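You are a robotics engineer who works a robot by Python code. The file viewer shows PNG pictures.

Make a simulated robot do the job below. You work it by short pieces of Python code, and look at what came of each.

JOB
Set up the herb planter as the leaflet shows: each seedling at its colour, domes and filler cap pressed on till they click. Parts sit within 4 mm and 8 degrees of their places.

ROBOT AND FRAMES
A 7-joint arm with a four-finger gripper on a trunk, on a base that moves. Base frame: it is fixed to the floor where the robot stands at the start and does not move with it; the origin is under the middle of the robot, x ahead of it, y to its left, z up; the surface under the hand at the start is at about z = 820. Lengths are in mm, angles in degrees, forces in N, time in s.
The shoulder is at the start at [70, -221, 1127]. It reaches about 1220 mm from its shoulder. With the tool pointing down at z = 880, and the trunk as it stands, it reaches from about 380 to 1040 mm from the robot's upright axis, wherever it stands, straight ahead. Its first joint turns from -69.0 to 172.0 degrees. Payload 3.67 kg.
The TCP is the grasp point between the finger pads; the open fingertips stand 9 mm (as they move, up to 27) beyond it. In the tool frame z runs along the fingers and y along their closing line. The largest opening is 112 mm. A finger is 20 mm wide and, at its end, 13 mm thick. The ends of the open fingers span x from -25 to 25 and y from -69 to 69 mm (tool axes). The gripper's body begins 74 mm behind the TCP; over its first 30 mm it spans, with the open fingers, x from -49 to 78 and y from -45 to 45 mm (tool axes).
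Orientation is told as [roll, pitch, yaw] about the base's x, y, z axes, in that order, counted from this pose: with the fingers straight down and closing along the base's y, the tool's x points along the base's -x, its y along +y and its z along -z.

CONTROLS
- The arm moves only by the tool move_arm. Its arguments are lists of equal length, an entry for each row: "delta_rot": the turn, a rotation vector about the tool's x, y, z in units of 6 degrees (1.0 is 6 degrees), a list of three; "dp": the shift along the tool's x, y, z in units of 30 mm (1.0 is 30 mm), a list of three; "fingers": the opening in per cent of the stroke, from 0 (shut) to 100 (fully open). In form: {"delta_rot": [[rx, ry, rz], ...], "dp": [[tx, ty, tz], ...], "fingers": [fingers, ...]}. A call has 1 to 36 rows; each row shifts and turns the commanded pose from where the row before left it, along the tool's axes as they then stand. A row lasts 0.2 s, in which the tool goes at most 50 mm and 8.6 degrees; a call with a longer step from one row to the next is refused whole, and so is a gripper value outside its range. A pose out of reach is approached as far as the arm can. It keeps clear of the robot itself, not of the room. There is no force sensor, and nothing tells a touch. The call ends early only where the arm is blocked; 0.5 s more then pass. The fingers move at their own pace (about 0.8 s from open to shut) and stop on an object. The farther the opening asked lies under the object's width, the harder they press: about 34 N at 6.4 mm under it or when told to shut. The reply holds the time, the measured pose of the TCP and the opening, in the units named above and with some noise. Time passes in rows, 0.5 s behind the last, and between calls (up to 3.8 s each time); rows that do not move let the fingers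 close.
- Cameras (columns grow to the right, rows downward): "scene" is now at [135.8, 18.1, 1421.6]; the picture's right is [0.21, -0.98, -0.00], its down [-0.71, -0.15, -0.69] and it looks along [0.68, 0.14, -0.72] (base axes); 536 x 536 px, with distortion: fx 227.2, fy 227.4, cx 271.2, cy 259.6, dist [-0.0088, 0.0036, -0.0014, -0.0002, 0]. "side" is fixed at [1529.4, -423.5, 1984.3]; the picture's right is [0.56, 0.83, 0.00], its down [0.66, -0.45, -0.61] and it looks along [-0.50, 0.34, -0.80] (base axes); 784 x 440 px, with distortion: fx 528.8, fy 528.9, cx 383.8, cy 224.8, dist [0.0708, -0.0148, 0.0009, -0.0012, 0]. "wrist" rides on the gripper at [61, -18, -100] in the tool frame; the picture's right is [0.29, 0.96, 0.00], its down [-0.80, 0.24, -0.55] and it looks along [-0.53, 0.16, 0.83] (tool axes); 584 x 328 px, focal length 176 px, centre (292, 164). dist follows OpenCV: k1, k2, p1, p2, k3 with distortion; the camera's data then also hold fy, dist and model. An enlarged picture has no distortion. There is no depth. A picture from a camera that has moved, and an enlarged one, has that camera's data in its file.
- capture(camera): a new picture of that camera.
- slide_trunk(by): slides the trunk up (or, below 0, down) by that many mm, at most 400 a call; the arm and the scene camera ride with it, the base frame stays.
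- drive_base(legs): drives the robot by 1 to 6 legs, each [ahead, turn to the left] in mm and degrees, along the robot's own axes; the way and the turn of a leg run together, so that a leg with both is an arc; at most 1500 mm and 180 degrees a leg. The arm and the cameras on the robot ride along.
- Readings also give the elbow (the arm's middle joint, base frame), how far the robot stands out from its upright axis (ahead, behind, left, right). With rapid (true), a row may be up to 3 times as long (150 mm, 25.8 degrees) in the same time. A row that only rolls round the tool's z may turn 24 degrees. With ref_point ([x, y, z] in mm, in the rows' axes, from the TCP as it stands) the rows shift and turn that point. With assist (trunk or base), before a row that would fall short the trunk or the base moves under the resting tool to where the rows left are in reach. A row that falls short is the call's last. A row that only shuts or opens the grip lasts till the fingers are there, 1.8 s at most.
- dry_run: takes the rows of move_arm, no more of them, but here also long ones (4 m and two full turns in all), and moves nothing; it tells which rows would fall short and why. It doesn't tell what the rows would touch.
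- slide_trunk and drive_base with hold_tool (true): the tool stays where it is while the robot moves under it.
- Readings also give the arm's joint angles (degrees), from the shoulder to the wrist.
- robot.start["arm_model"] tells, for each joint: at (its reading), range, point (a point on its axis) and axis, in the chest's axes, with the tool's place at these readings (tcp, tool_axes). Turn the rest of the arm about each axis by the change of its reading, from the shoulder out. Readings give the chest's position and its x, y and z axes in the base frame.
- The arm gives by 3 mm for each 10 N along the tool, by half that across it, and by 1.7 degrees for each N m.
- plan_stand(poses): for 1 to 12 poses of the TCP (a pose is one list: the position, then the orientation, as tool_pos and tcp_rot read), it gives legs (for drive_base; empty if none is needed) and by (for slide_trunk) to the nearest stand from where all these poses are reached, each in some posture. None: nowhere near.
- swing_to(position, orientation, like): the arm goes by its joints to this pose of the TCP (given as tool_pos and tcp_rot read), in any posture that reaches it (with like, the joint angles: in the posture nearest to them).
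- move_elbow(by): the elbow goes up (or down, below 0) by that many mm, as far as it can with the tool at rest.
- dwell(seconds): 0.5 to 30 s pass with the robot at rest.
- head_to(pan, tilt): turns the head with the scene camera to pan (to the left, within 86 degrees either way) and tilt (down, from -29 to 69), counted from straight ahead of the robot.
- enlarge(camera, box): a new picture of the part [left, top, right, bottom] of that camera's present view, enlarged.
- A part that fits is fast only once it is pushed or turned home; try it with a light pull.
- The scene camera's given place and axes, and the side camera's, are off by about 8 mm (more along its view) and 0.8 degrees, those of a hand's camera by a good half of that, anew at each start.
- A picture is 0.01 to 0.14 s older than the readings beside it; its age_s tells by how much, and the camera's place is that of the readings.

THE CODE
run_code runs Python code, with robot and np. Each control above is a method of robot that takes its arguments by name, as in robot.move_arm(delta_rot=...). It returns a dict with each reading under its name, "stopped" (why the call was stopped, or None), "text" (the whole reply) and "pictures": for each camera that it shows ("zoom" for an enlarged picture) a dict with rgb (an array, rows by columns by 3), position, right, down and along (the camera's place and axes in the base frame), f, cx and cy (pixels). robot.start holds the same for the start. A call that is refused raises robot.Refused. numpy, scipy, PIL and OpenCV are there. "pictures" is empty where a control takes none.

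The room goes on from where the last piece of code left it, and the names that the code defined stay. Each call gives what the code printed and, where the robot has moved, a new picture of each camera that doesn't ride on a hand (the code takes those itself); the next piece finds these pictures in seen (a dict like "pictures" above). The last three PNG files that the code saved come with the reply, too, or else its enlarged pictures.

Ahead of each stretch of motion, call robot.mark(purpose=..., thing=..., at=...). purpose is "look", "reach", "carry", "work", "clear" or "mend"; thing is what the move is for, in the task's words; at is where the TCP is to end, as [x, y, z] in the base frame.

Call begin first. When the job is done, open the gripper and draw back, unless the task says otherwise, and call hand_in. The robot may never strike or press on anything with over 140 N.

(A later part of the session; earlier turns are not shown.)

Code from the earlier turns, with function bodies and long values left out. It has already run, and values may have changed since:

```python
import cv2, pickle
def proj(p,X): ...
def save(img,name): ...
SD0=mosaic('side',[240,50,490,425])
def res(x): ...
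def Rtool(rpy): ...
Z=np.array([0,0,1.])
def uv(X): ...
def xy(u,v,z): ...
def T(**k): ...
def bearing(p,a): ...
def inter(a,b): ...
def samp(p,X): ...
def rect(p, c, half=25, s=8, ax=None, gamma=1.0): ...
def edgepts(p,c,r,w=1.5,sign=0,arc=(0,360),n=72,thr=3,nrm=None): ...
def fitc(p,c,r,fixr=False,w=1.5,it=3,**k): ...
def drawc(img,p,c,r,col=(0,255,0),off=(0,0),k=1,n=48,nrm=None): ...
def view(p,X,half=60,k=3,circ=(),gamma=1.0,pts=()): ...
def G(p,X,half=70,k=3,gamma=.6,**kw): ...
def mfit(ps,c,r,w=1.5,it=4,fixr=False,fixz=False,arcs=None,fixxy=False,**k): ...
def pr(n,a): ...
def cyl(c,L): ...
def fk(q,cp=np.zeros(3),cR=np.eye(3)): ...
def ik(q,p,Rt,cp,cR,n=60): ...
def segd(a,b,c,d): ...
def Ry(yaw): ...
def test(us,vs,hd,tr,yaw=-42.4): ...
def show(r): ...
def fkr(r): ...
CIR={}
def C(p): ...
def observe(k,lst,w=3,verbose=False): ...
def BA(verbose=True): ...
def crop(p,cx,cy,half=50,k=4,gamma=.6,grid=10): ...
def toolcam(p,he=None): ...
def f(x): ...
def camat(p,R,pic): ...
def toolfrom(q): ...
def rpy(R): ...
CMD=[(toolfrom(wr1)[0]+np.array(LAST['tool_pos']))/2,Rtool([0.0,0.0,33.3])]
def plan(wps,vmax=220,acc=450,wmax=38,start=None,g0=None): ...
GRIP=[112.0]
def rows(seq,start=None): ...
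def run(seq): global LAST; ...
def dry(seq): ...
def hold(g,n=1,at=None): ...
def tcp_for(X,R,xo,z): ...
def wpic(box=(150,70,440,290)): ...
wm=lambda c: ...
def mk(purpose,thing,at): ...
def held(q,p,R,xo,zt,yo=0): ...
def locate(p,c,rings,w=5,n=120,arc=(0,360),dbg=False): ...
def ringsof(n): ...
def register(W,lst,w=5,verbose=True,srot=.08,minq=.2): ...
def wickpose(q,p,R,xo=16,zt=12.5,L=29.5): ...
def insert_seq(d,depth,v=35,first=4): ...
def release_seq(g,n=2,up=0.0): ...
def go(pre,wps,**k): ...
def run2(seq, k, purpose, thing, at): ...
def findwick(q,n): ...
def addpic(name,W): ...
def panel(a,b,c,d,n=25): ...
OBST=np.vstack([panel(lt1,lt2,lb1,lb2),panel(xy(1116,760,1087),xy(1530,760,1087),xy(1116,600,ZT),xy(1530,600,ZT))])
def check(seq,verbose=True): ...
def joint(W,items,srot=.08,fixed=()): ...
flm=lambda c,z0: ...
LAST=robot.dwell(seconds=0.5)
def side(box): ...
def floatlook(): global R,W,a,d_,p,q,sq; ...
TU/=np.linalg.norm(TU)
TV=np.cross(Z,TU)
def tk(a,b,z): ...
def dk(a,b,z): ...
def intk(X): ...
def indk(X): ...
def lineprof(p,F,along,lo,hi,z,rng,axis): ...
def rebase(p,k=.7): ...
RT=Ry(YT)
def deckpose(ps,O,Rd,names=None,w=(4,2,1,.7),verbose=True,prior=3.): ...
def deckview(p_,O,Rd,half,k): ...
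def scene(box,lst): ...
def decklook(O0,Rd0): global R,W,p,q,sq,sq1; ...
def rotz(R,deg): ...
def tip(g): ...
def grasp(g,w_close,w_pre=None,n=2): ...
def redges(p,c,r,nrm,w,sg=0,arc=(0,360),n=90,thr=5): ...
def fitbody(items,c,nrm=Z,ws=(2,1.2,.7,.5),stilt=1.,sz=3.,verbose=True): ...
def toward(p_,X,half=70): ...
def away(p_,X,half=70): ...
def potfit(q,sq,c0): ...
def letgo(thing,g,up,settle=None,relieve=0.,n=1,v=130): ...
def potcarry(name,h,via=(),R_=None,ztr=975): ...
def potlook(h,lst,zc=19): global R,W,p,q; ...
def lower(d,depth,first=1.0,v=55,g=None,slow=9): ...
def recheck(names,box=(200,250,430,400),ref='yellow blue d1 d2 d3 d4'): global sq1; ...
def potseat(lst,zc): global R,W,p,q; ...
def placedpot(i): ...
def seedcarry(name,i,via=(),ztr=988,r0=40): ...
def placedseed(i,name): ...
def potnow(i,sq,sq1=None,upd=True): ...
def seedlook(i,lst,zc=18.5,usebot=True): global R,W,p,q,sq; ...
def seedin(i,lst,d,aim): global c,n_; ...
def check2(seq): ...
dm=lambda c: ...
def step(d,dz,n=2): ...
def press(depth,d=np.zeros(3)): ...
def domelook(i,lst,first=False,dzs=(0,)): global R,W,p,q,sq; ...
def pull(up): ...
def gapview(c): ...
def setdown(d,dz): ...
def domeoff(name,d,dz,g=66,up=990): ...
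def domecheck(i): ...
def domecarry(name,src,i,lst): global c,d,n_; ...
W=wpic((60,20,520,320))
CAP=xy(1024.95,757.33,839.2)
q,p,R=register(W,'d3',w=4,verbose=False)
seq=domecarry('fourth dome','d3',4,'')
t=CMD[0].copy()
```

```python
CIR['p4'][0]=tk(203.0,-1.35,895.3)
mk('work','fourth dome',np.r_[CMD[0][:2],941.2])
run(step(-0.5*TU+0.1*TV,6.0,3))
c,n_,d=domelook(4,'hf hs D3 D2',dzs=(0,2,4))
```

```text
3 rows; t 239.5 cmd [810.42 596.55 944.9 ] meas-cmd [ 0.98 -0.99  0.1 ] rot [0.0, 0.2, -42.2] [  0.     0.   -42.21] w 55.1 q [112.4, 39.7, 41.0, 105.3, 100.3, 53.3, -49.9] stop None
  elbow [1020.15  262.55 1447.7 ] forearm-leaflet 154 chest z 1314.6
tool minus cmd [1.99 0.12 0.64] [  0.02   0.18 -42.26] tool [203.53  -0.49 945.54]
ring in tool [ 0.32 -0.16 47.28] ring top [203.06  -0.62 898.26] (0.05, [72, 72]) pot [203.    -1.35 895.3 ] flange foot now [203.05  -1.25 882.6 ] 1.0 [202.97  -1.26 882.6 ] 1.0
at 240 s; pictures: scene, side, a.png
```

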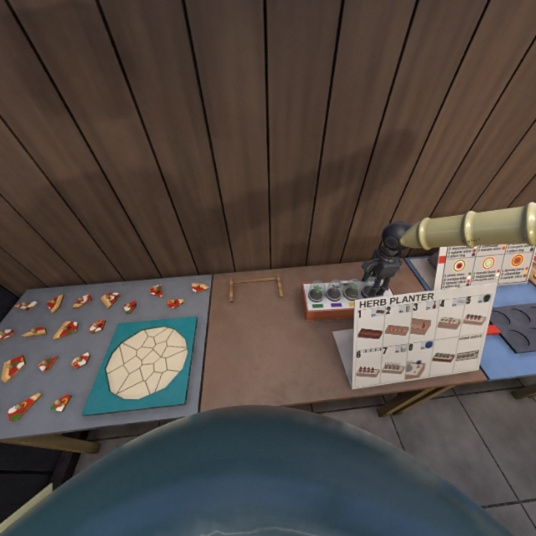

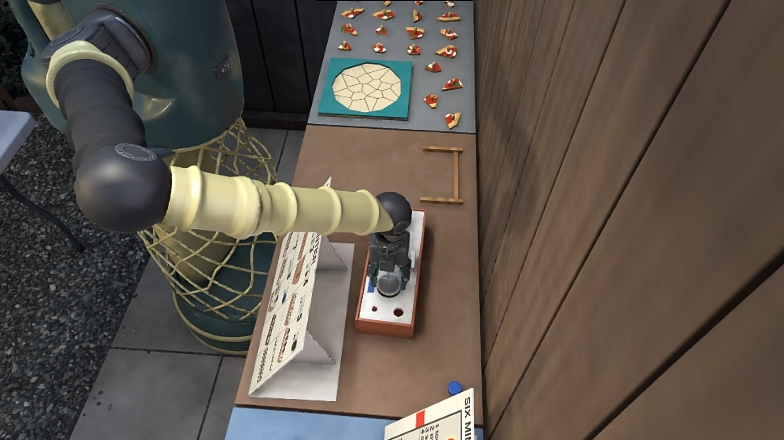

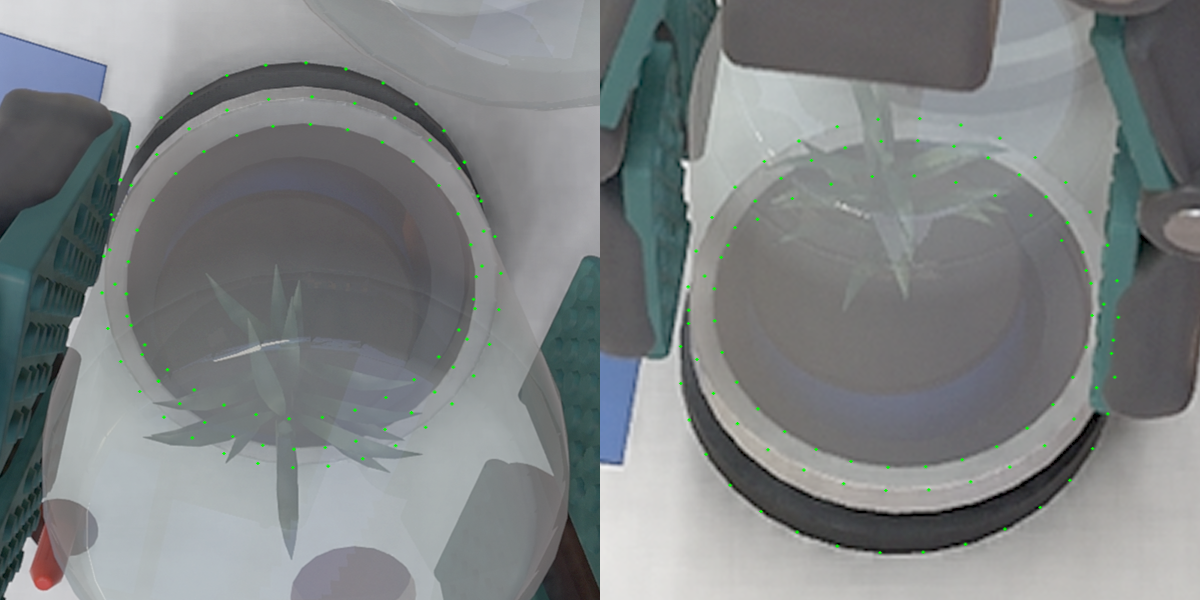

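```python
press(13.2,0.4*TU)
c,n_,d=domelook(4,'hf hs D3 D2',dzs=(0,2,4))
```

```text
5 rows; t 240.7 cmd [810.82 596.53 931.7 ] meas-cmd [-0.59  0.14 10.  ] rot [0.1, 0.0, -42.3] [  0.     0.   -42.21] w 55.1 q [111.9, 39.3, 41.0, 104.8, 100.0, 52.9, -49.7] stop None
  elbow [1016.75  268.3  1445.1 ] forearm-leaflet 153 chest z 1315.2
tool minus cmd [1.37 0.7  9.49] [  0.2   -0.01 -42.33] tool [203.28   0.06 941.19]
ring in tool [ 0.08 -0.31 48.32] ring top [203.21  -0.08 892.87] (0.1, [72, 72]) pot [203.    -1.35 895.3 ] flange foot now [203.57  -0.2  882.6 ] 1.0 [203.06   0.06 882.6 ] 1.0
at 241 s; pictures: scene, side, a.png
```

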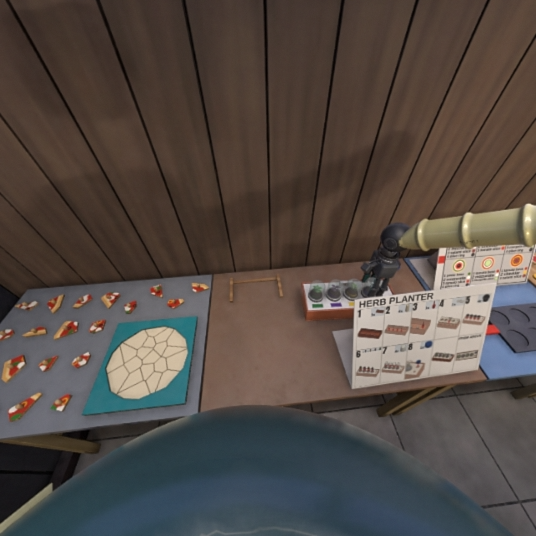

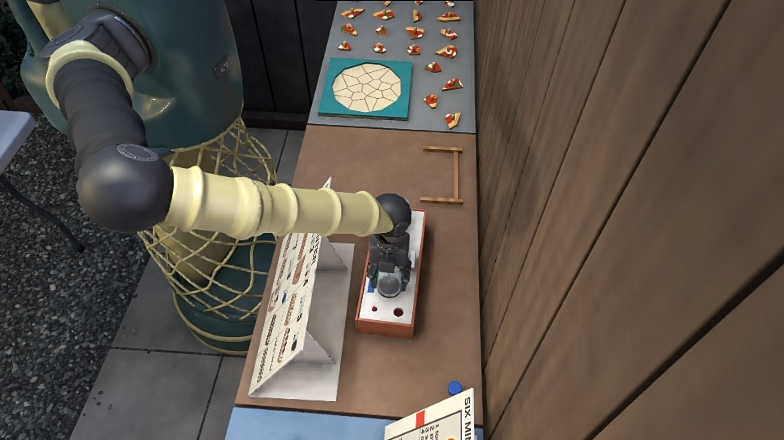

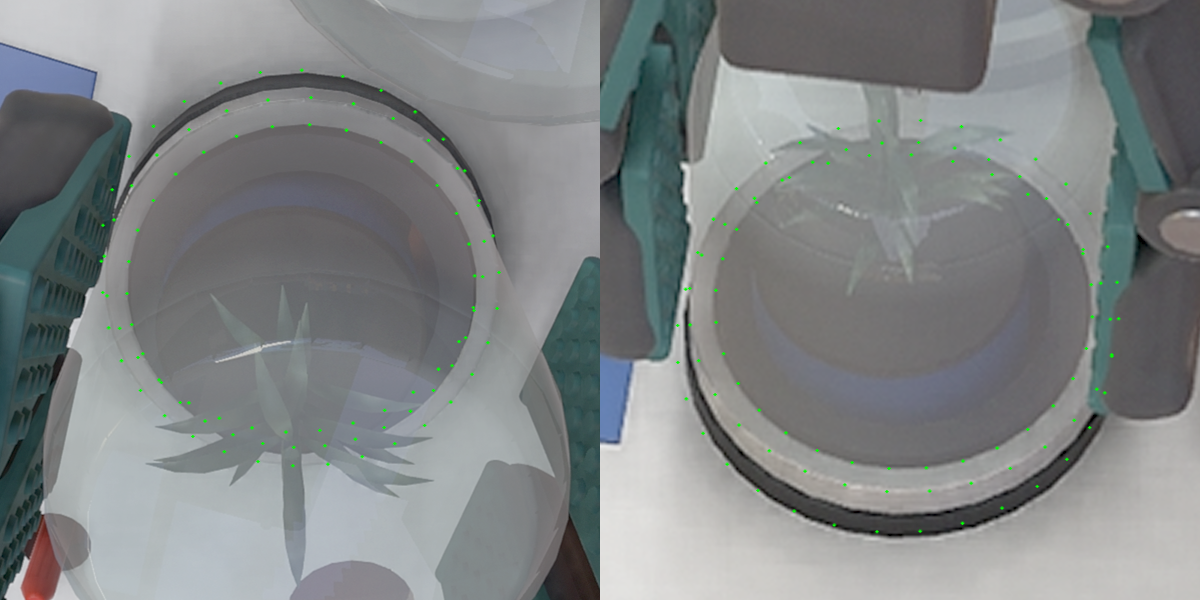

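```python
CIR['p4'][0]=tk(203.3,-0.1,895.3)
run(plan([dict(p=CMD[0]+13.6*Z+1.3*TV+0.5*TU,v=35)]))
c,n_,d=domelook(4,'hf hs D3 D2',dzs=(0,-2))
gapview(c)
```

```text
3 rows; t 241.7 cmd [811.39 597.81 945.3 ] meas-cmd [2.05 1.74 0.5 ] rot [0.0, 0.2, -42.2] [  0.     0.   -42.21] w 55.1 q [112.3, 39.6, 41.1, 104.9, 100.5, 53.3, -50.2] stop None
  elbow [1018.23  265.38 1446.6 ] forearm-leaflet 157 chest z 1315.6
tool minus cmd [ 2.38  1.45 -1.1 ] [  0.04   0.2  -42.23] tool [204.75   2.17 944.2 ]
ring in tool [ 0.12 -0.07 48.19] ring top [204.47   2.13 896.01] (0.05, [72, 72]) pot [203.3  -0.1 895.3] flange foot now [203.06   2.03 882.6 ] 1.0 [204.93   2.23 882.6 ] 1.0
at 242 s; pictures: scene, side, a.png
```

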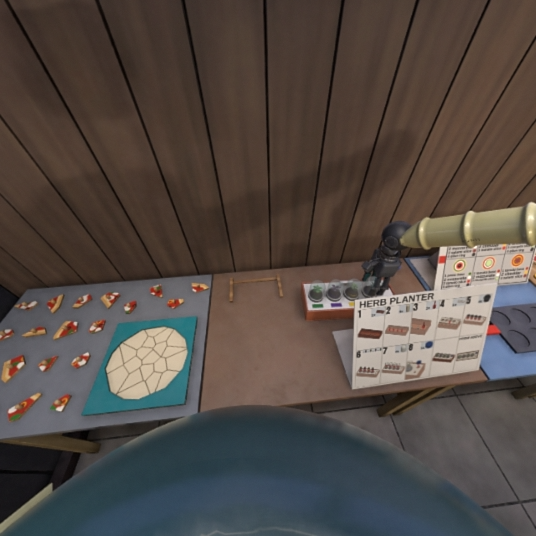

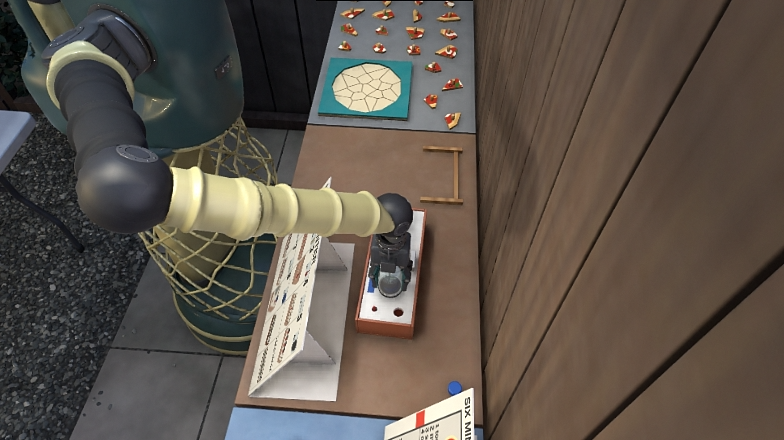

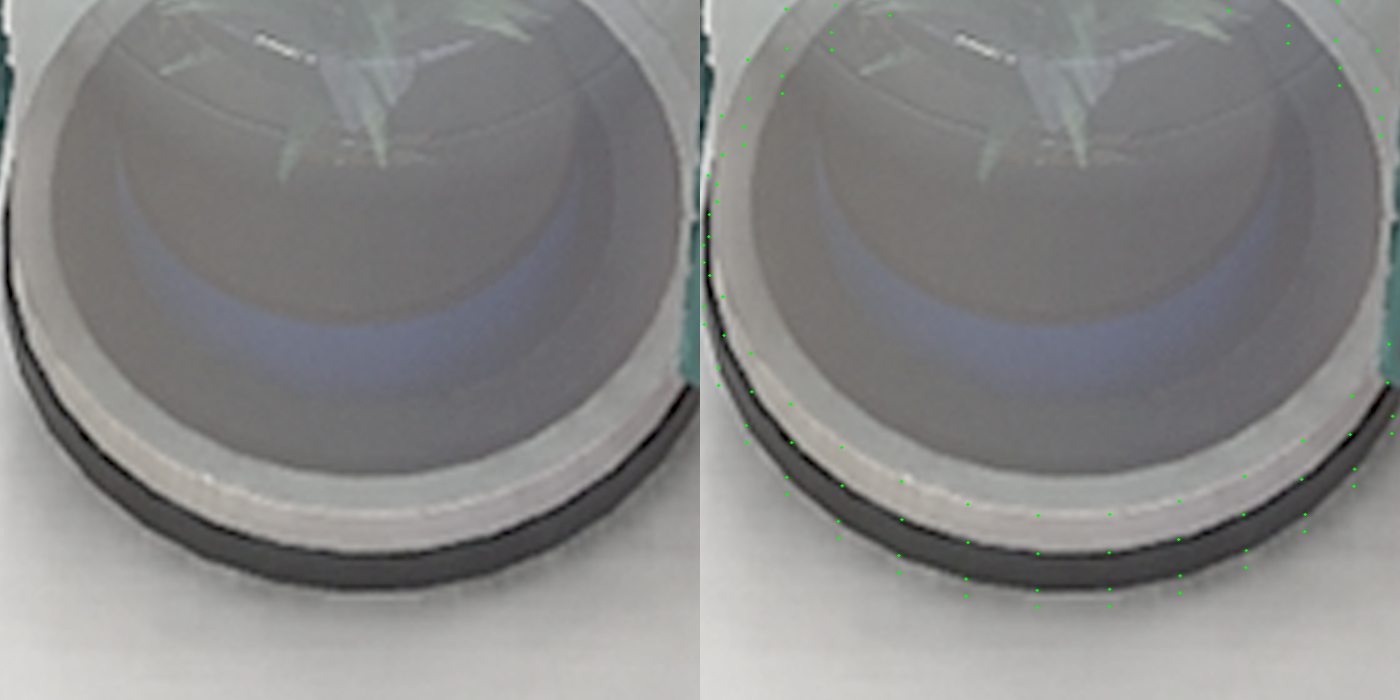

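```python
domeoff('fourth dome',-0.5*TV-0.4*TU,3.8)
sq=side([330,190,500,420]);sq1=scene([230,250,420,395],'D1 D2 D3 hf')
CIR['p4'][0]=tk(204,1.5,895.3)
D4=domecheck(4);domecheck(3)
CIR['D4']=[D4,24.9,'dset',{}]
a=locate(sq,CIR['hf'][0],ringsof('hf'),w=3);print('hole',intk(a[0]),a[1],intk(CIR['hf'][0]),CIR['hf'][1:])
a=mfit([sq],CAP,12.6,w=1.5,sign=0,thr=2,fixz=True,arcs=[(40,280)]);print('cap',uv(a[0]),a[1:],intk(CAP))
print([ (g,round(tip(g),1)) for g in (0,20,28,30,36,40,46,55,66)])
pg=np.r_[CAP[:2],828+tip(28)+20]
seq=plan([dict(p=CMD[0]+4*Z+35*TV+40*TU,r=25,g=62),dict(p=pg+55*Z,r=40,g=46),dict(p=pg,v=110)])
print(check(seq),check(seq+hold(46,1,(pg-20*Z,RT))))
print([intk(s[0]).round(0).tolist() for s in seq])
dry(seq)
save(np.hstack([view(sq,tk(230,0,890),260,2,gamma=.7)]),'a.png')
```

```text
8 rows; t 243.8 cmd [810.96 597.33 990.  ] meas-cmd [-0.09 -0.65  0.8 ] rot [0.0, 0.2, -42.2] [  0.     0.   -42.21] w 65.8 q [115.9, 40.7, 42.0, 106.5, 102.8, 56.3, -50.9] stop None
  elbow [1020.47  248.23 1469.4 ] forearm-leaflet 188 chest z 1315.7
skip hf 0.13
e-e0 [ 0.08  0.16 -0.17 -0.02  0.02  0.01] res [('D1', 0.73, [0.07, -0.04]), ('D2', 0.77, [-0.07, -0.04]), ('D3', 0.74, [-0.01, 0.1])]
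dome 4 [204.39   0.07 893.38] (0.05, [72, 72]) foot [204.45   0.12 882.6 ] 0.98
dome 3 [134.84  -0.3  893.23] (0.05, [72, 72]) foot [135.06  -0.22 882.6 ] 0.87
hole [265.59  28.84 882.26] 0.9916666666666667 [265.21  28.8  882.26] [11.8, 'deck', {}]
cap [1024.86  757.77  839.2 ] (12.59, 0.11, [61]) [407.36 171.09 839.2 ]
[(0, np.float64(25.0)), (20, np.float64(26.8)), (28, np.float64(27.0)), (30, np.float64(27.0)), (36, np.float64(26.9)), (40, np.float64(26.8)), (46, np.float64(26.4)), (55, np.float64(25.6)), (66, np.float64(24.0))]
clear: forearm 34 hand 39 wall 22 q [ 94.  33.  49.  58. 116.  60. -88.] err 0.0
clear: forearm 33 hand 39 wall 22 q [ 92.  33.  49.  57. 116.  59. -88.] err 0.0
(np.float64(33.63343314269966), np.float64(38.78481997982166), np.float64(21.66344229102026)) (np.float64(33.1925599663341), np.float64(38.78481997982166), np.float64(21.66344229102026))
[[208.0, 6.0, 991.0], [227.0, 22.0, 992.0], [257.0, 47.0, 988.0], [288.0, 73.0, 976.0], [320.0, 99.0, 964.0], [351.0, 125.0, 952.0], [382.0, 150.0, 940.0], [400.0, 165.0, 923.0], [406.0, 170.0, 904.0], [407.0, 171.0, 883.0], [407.0, 171.0, 875.0]]
11 every row is in reach
at 244 s; pictures: scene, side, a.png
```

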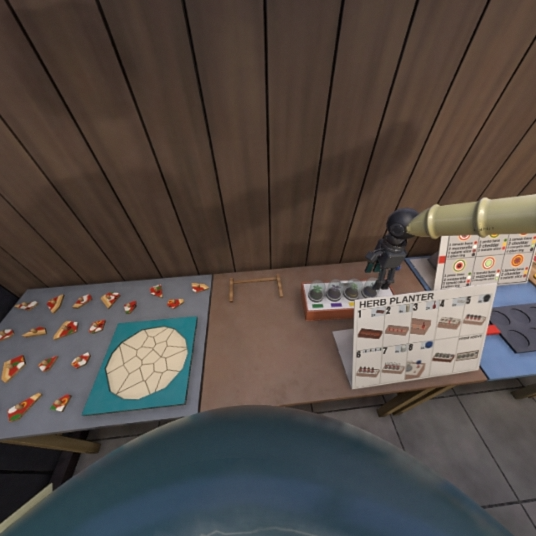

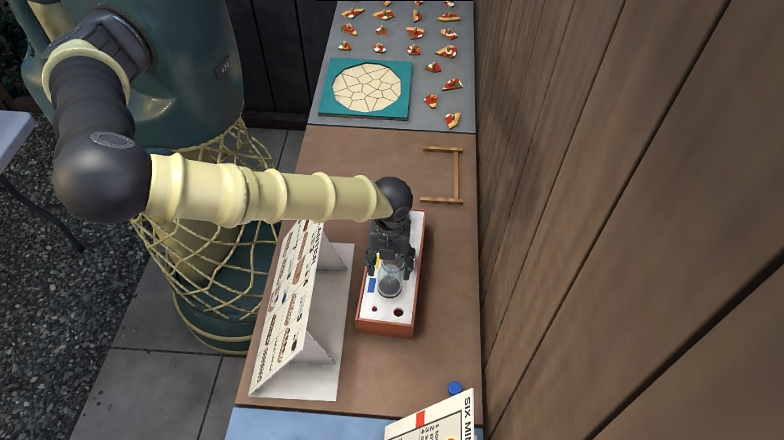

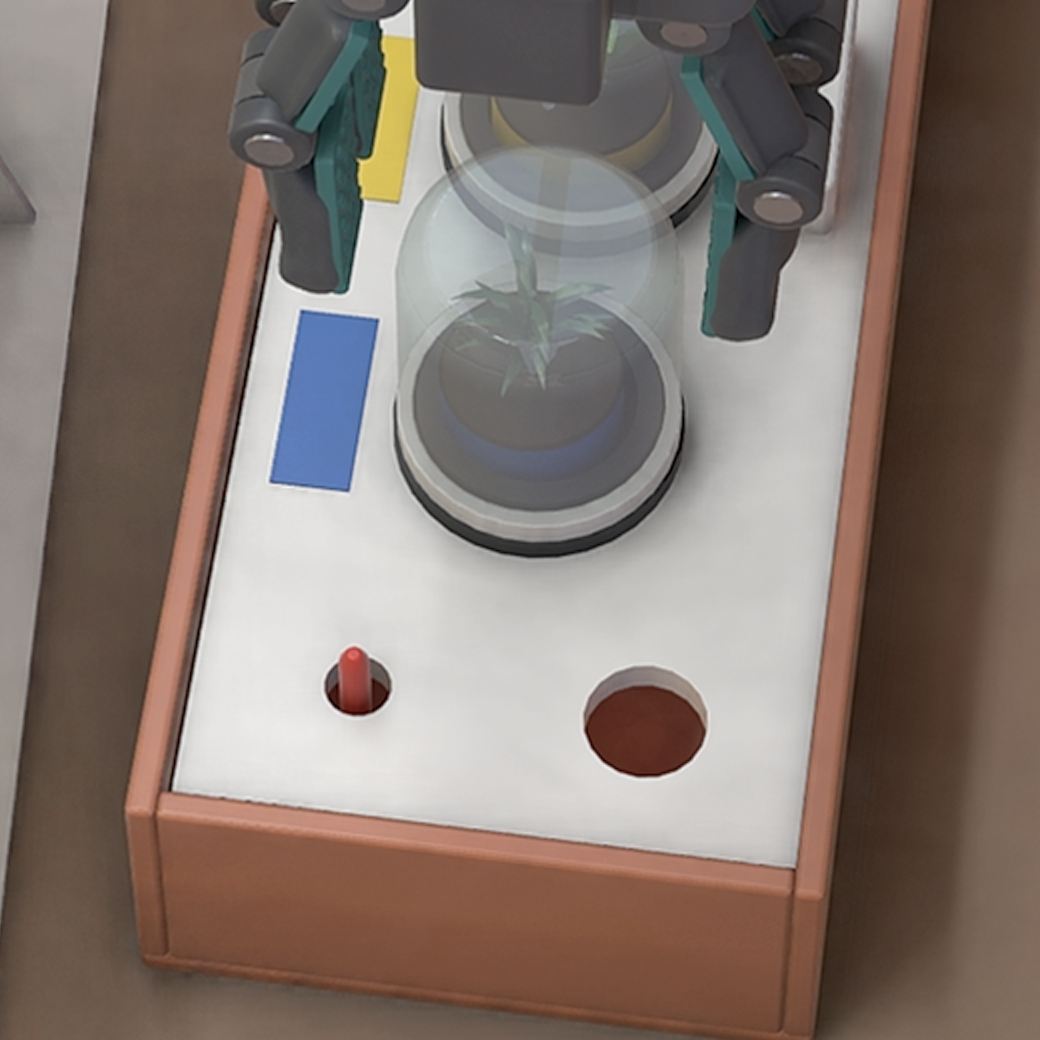

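```python
Ou=np.array([uv(o) for o in OBST]);m=Ou[:,0]>1100
print(len(OBST),Ou[m].min(0),Ou[m].max(0))
sN=side([380,330,520,440]);cN=scene([380,200,536,400],'D1 D2 D3')
def dots(p,pts,k=1):
    im=p['rgb'].copy()
    for q_ in proj(p,pts): 
        if np.all(np.isfinite(q_)) and abs(q_).max()<1e4: cv2.circle(im,(int(q_[0]),int(q_[1])),2,(255,0,255),-1)
    return im
a=dots(sN,OBST);b=dots(cN,OBST)
print(a.shape,b.shape)
save(cv2.resize(a,None,fx=900/a.shape[1],fy=900/a.shape[1],interpolation=cv2.INTER_AREA),'a.png');save(cv2.resize(b,None,fx=900/b.shape[1],fy=900/b.shape[1],interpolation=cv2.INTER_AREA),'b.png')
```

```text
1250 [1116.    600.    819.58] [1530.  760. 1087.]
skip D1 0
skip D2 0
skip D3 0
e-e0 [0. 0. 0. 0. 0. 0.] res []
(660, 840, 3) (1196, 935, 3)
at 244 s; pictures: a.png, b.png
```

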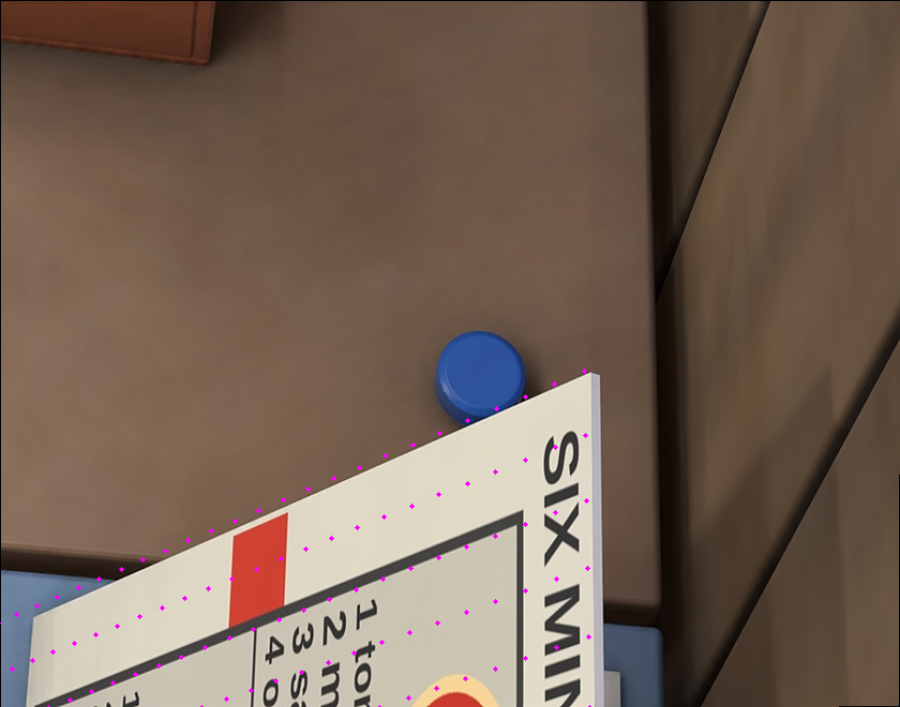

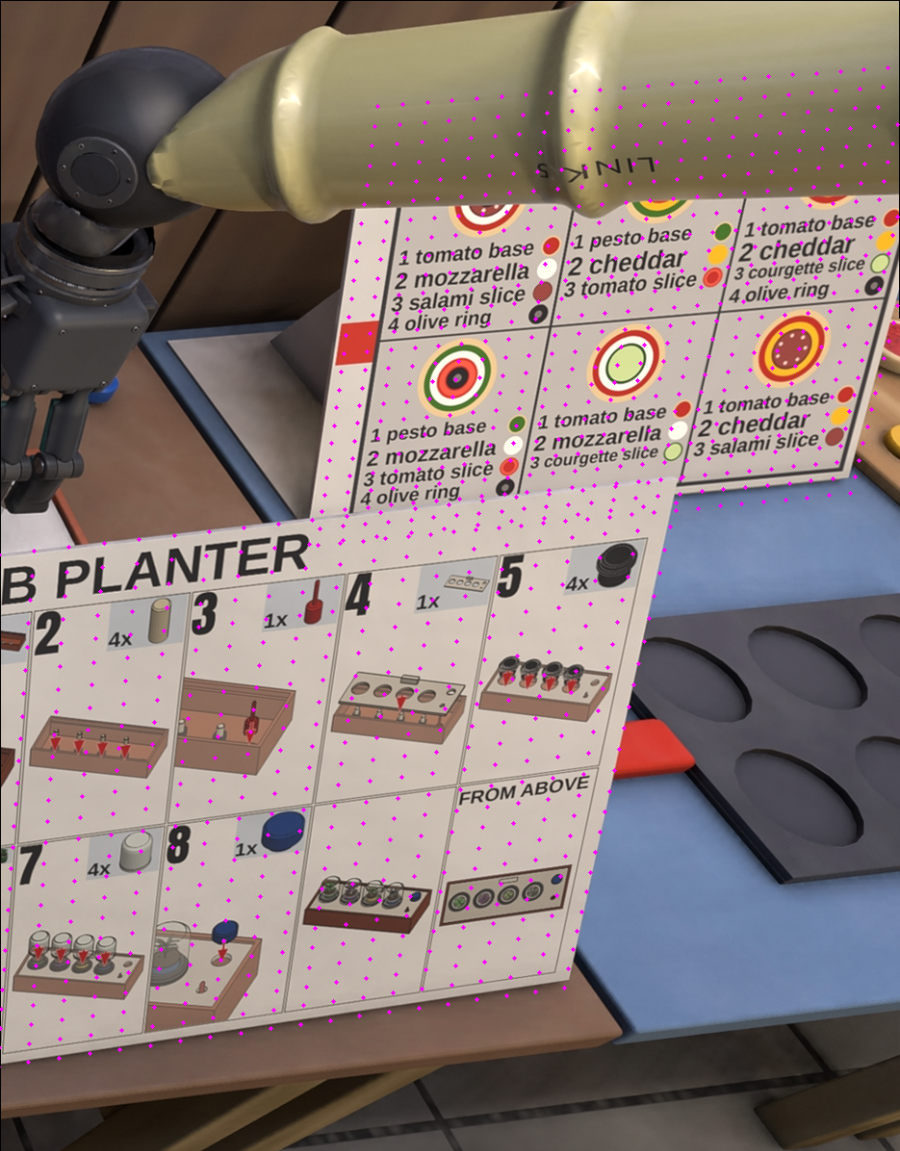

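```python
mk('reach','filler cap',np.r_[CAP[:2],855])
run(seq+hold(46,1,seq[-1]))
CIR['capb']=[CAP-14.2*Z,15.0,'cap',{}];CIR['capt']=[CAP.copy(),12.9,'cap',{}]
W=wpic((60,20,520,320));q,p,R=register(W,'capb capt',w=4)
print('tool minus target',uv(p-pg),rpy(R))
save(view(q,CAP,300,2,circ=[(CAP,12.9),(CAP-2*Z,15),(CAP-14.2*Z,15)],gamma=.7),'a.png')
```

```text
12 rows; t 247.1 cmd [1024.95  757.33  874.99] meas-cmd [-0.18 -2.2   1.81] rot [0.1, -0.1, -42.1] [  0.     0.   -42.21] w 45.9 q [94.1, 33.7, 49.7, 59.0, 114.8, 60.2, -87.1] stop None
  elbow [ 987.35  329.35 1325.5 ] forearm-leaflet 153 chest z 1315.8
e-e0 [ 0.32  0.12  0.04 -0.    0.   -0.  ] res [('capb', 0.47, [-0.09, 0.16]), ('capt', 0.68, [0.05, -0.13])]
tool [1025.06  755.78  876.65] [  0.11  -0.13 -42.18] minus cmd [ 0.11 -1.55  1.66]
tool minus target [ 0.11 -1.55  1.66] [  0.11  -0.13 -42.18]
at 247 s; pictures: scene, side, a.png
```

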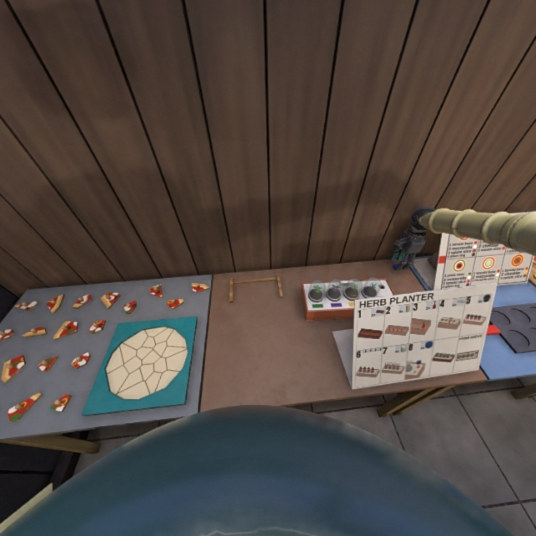

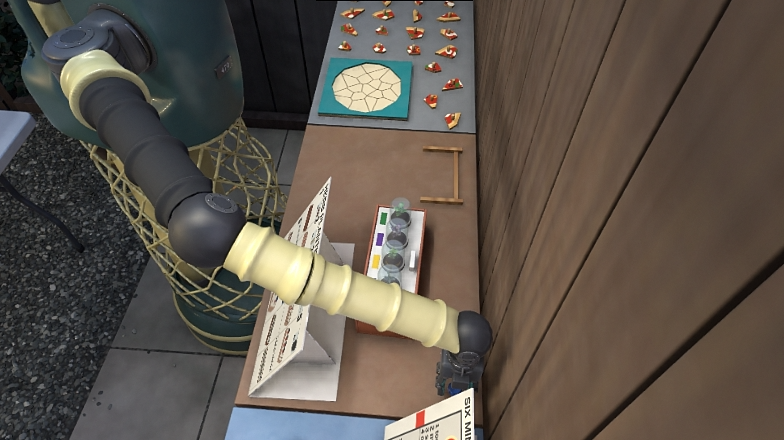

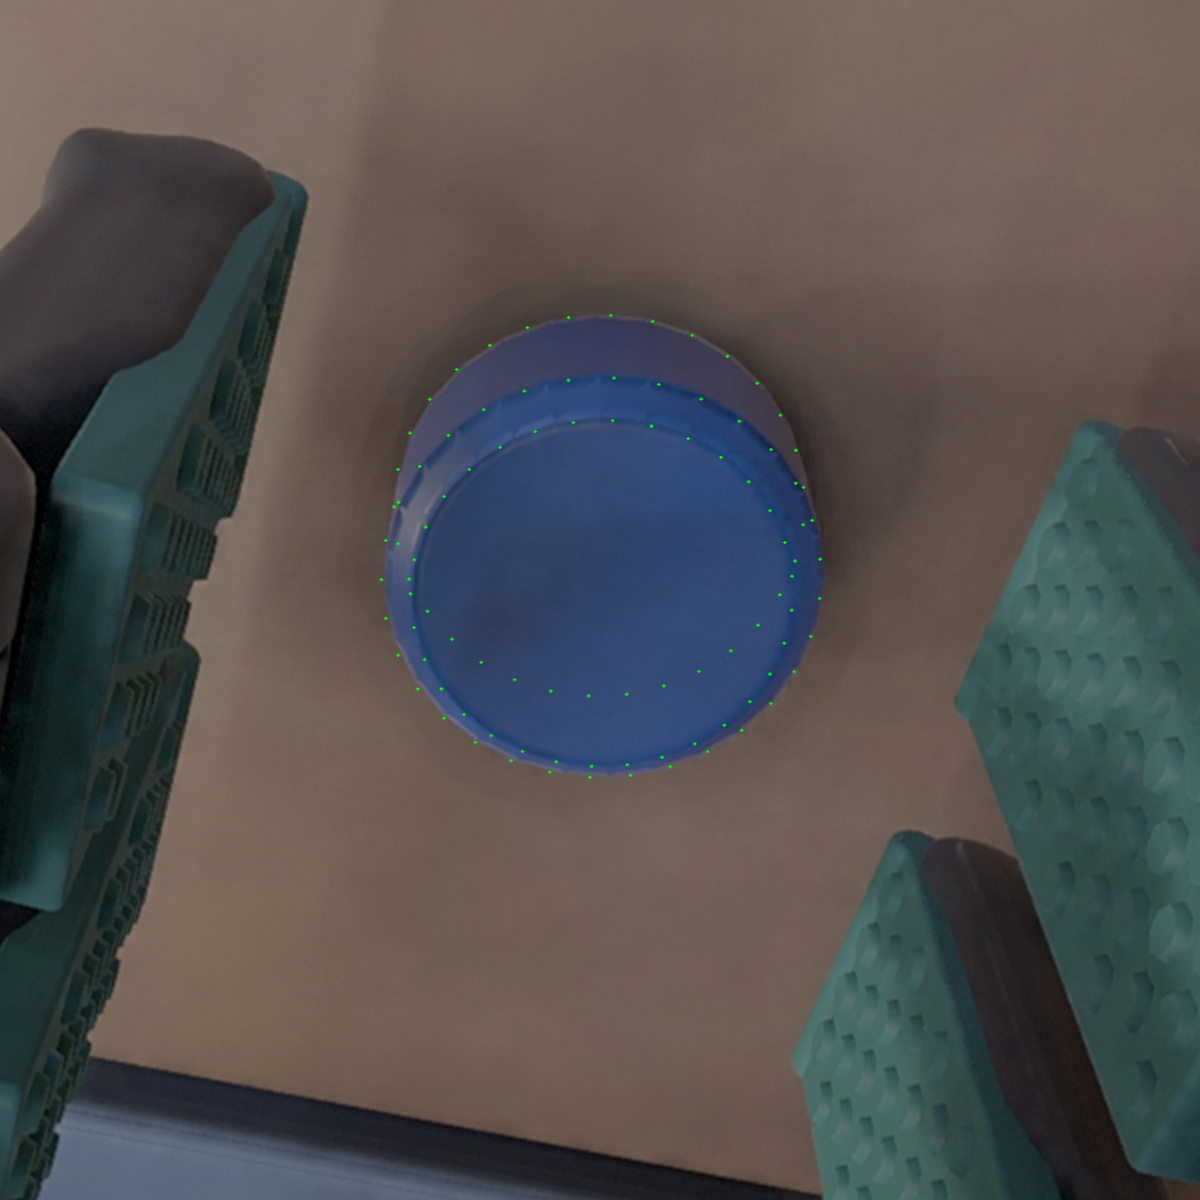

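```python
rebase(p,.4)
g=np.r_[CAP[:2],854.6]
grasp(g,19,w_pre=40)
W=wpic((60,20,520,320));q,p,R=register(W,'capb capt',w=4)
print('cap top in tool',R.T@(CAP-p))
sc=scene([370,230,430,300],'capt')
save(np.hstack([view(q,CAP,300,1,circ=[(CAP,12.9),(CAP-2*Z,15),(CAP-14.2*Z,15)],gamma=.7),view(sc,CAP,60,5,gamma=.6)]),'a.png')
```

```text
5 rows; t 248.8 cmd [1024.95  757.33  854.6 ] meas-cmd [-0.26 -0.84  0.7 ] rot [0.0, 0.0, -42.1] [  0.     0.   -42.21] w 28.4 q [92.0, 32.9, 50.2, 57.0, 115.1, 59.5, -88.0] stop None
  elbow [ 981.29  334.09 1304.2 ] forearm-leaflet 138 chest z 1315.8
e-e0 [ 0.5   0.66  0.14 -0.01  0.01 -0.  ] res [('capb', 0.46, [-0.15, 0.04]), ('capt', 0.71, [0.09, -0.07])]
tool [1025.62  757.31  855.42] [  0.03  -0.05 -42.18] minus cmd [ 0.67 -0.02  0.82]
cap top in tool [ 0.69 -0.02 16.22]
e-e0 [ 0.59  0.   -0.31 -0.    0.11 -0.  ] res [('capt', 0.25, [-0.28, 0.01])]
at 249 s; pictures: scene, side, a.png
```

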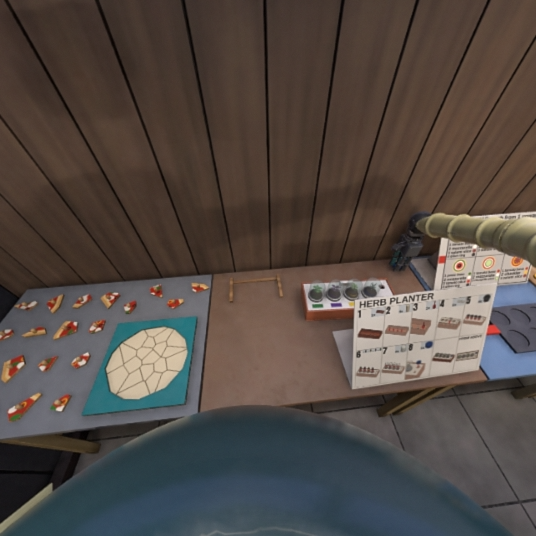

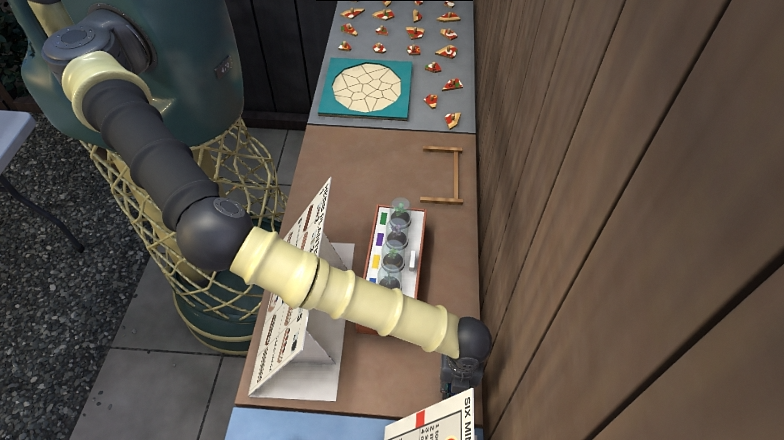

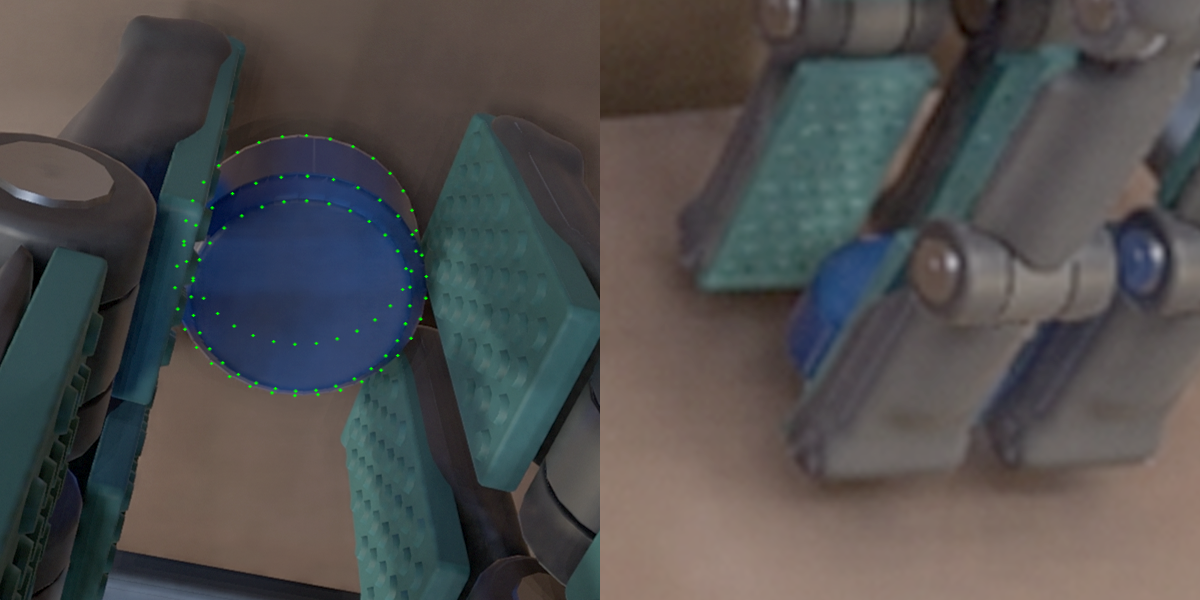

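```python
CAPH=np.array([0.5,0,16.2])
HF=tk(265.4,28.82,882.3)
pp=np.r_[HF[:2],882.3+5+36.4]-np.r_[(RT@CAPH)[:2],0]
dirv=(pp-g)*[1,1,0];dirv/=np.linalg.norm(dirv)
seq=plan([dict(p=g+45*Z,r=30),dict(p=np.r_[(pp-85*dirv)[:2],955],r=35),dict(p=np.r_[pp[:2],955],r=18,v=150),dict(p=pp,v=55)]);seq+=hold(GRIP[0],1,seq[-1])
m=check(seq);print([intk(s_[0]-36.4*Z).round(0).tolist() for s_ in seq]);assert min(m)>14
mk('carry','filler cap',np.r_[pp[:2],912.7])
run(seq)
def caplook(dzs=(0,)):
    global W,q,p,R,sq
    W=wpic((60,0,520,320));q,p,R=register(W,'D4 hs hf',w=3,verbose=True);print('tool minus cmd',uv(p-CMD[0]),rpy(R),'tool',intk(p))
    pq=proj(SD0|dict(f=528.8,cx=383.8,cy=224.8),HF)[0];sq=side([pq[0]-65,pq[1]-50,pq[0]+65,pq[1]+23])
    c0=p+R@CAPH
    a=mfit([q,sq],c0-14.2*Z,15,w=1.2,fixr=True,sign=0,thr=3,arcs=[toward(q,c0,50),toward(sq,c0,45)]);cb=a[0]
    b=locate(q,c0,[(12.9,0)],w=1.5)
    print('model top',intk(c0),'head bottom fit',intk(cb),a[2:],'in tool',R.T@(cb-p),'top (wrist)',intk(b[0]),round(b[1],2),'hole',intk(HF))
    cc=[(cb,15),(cb+14.2*Z,12.9),(HF,11.8)]
    save(np.hstack([view(q,c0,300,1,circ=cc,gamma=.6),view(sq,cb,100,3,circ=cc,gamma=.6)]),'a.png');return cb
cb=caplook()
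```

```text
clear: forearm 33 hand 39 wall 22 q [109.  41.  42.  97. 102.  54. -59.] err 0.0
[[407.0, 171.0, 826.0], [406.0, 169.0, 849.0], [392.0, 156.0, 873.0], [366.0, 130.0, 891.0], [340.0, 104.0, 908.0], [319.0, 82.0, 917.0], [299.0, 63.0, 919.0], [280.0, 43.0, 919.0], [269.0, 32.0, 914.0], [266.0, 29.0, 904.0], [266.0, 29.0, 894.0], [266.0, 29.0, 887.0], [266.0, 29.0, 887.0]]
13 rows; t 251.8 cmd [876.23 622.67 923.7 ] meas-cmd [ 0.56 -0.49 -1.  ] rot [0.0, 0.0, -42.1] [  0.     0.   -42.21] w 28.4 q [108.7, 41.2, 41.6, 97.0, 102.2, 53.7, -58.8] stop None
  elbow [1029.26  260.56 1421.6 ] forearm-leaflet 149 chest z 1317.7
e-e0 [ 0.28  0.39 -0.25 -0.01 -0.02  0.03] res [('D4', 0.67, [-0.04, -0.15]), ('hs', 0.84, [0.05, 0.14]), ('hf', 0.29, [-0.12, 0.09])]
tool [876.85 623.01 922.35] [  0.06   0.   -42.17] minus cmd [ 0.62  0.34 -1.35]
tool minus cmd [ 0.62  0.34 -1.35] [  0.06   0.   -42.17] tool [266.5   29.19 922.35]
model top [266.    29.21 906.15] head bottom fit [265.51  29.16 892.32] (0.05, [72, 66]) in tool [ 0.99 -0.06 30.03] top (wrist) [265.9   28.84 906.15] 0.52 hole [265.4   28.82 882.3 ]
at 252 s; pictures: scene, side, a.png
```

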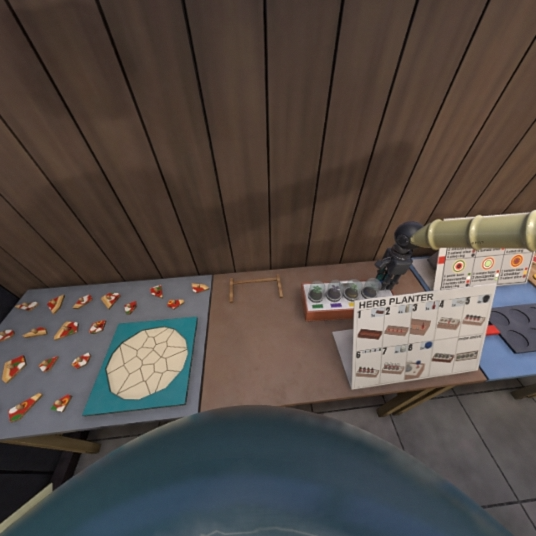

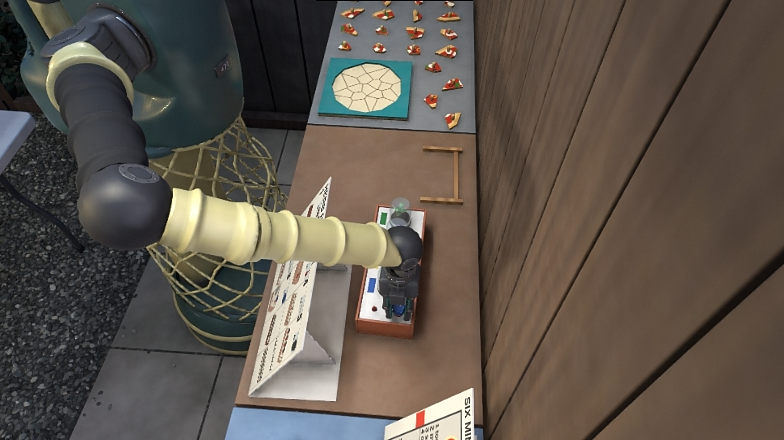

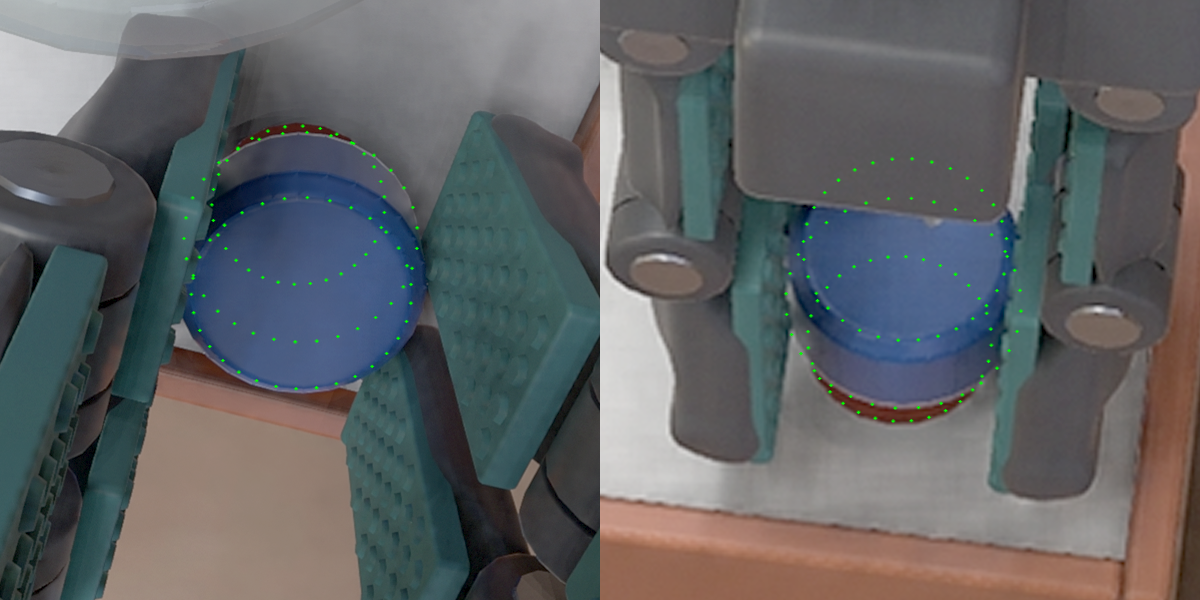

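```python
CAPH=np.array([0.9,-0.05,15.9])
run(step(-0.35*TU-0.15*TV,9.5,3))
cb=caplook()
```

```text
3 rows; t 252.9 cmd [875.87 622.54 914.2 ] meas-cmd [-0.62 -0.84 -0.4 ] rot [0.0, 0.0, -42.1] [  0.     0.   -42.21] w 28.4 q [108.0, 40.9, 41.6, 96.6, 101.9, 53.2, -58.7] stop None
  elbow [1025.71  264.12 1420.1 ] forearm-leaflet 145 chest z 1317.7
e-e0 [ 1.26  1.68  0.52 -0.01  0.01 -0.  ] res [('D4', 0.66, [-0.25, -0.05]), ('hs', 0.86, [0.02, 0.3]), ('hf', 0.22, [1.72, -0.79])]
tool [876.56 623.4  914.  ] [  0.01  -0.04 -42.17] minus cmd [ 0.69  0.86 -0.2 ]
tool minus cmd [ 0.69  0.86 -0.2 ] [  0.01  -0.04 -42.17] tool [266.19  29.57 914.  ]
model top [265.3   29.52 898.1 ] head bottom fit [265.29  29.38 884.77] (0.05, [72, 72]) in tool [ 0.92 -0.19 29.23] top (wrist) [265.49  29.16 898.1 ] 0.6 hole [265.4   28.82 882.3 ]
at 253 s; pictures: scene, side, a.png
```

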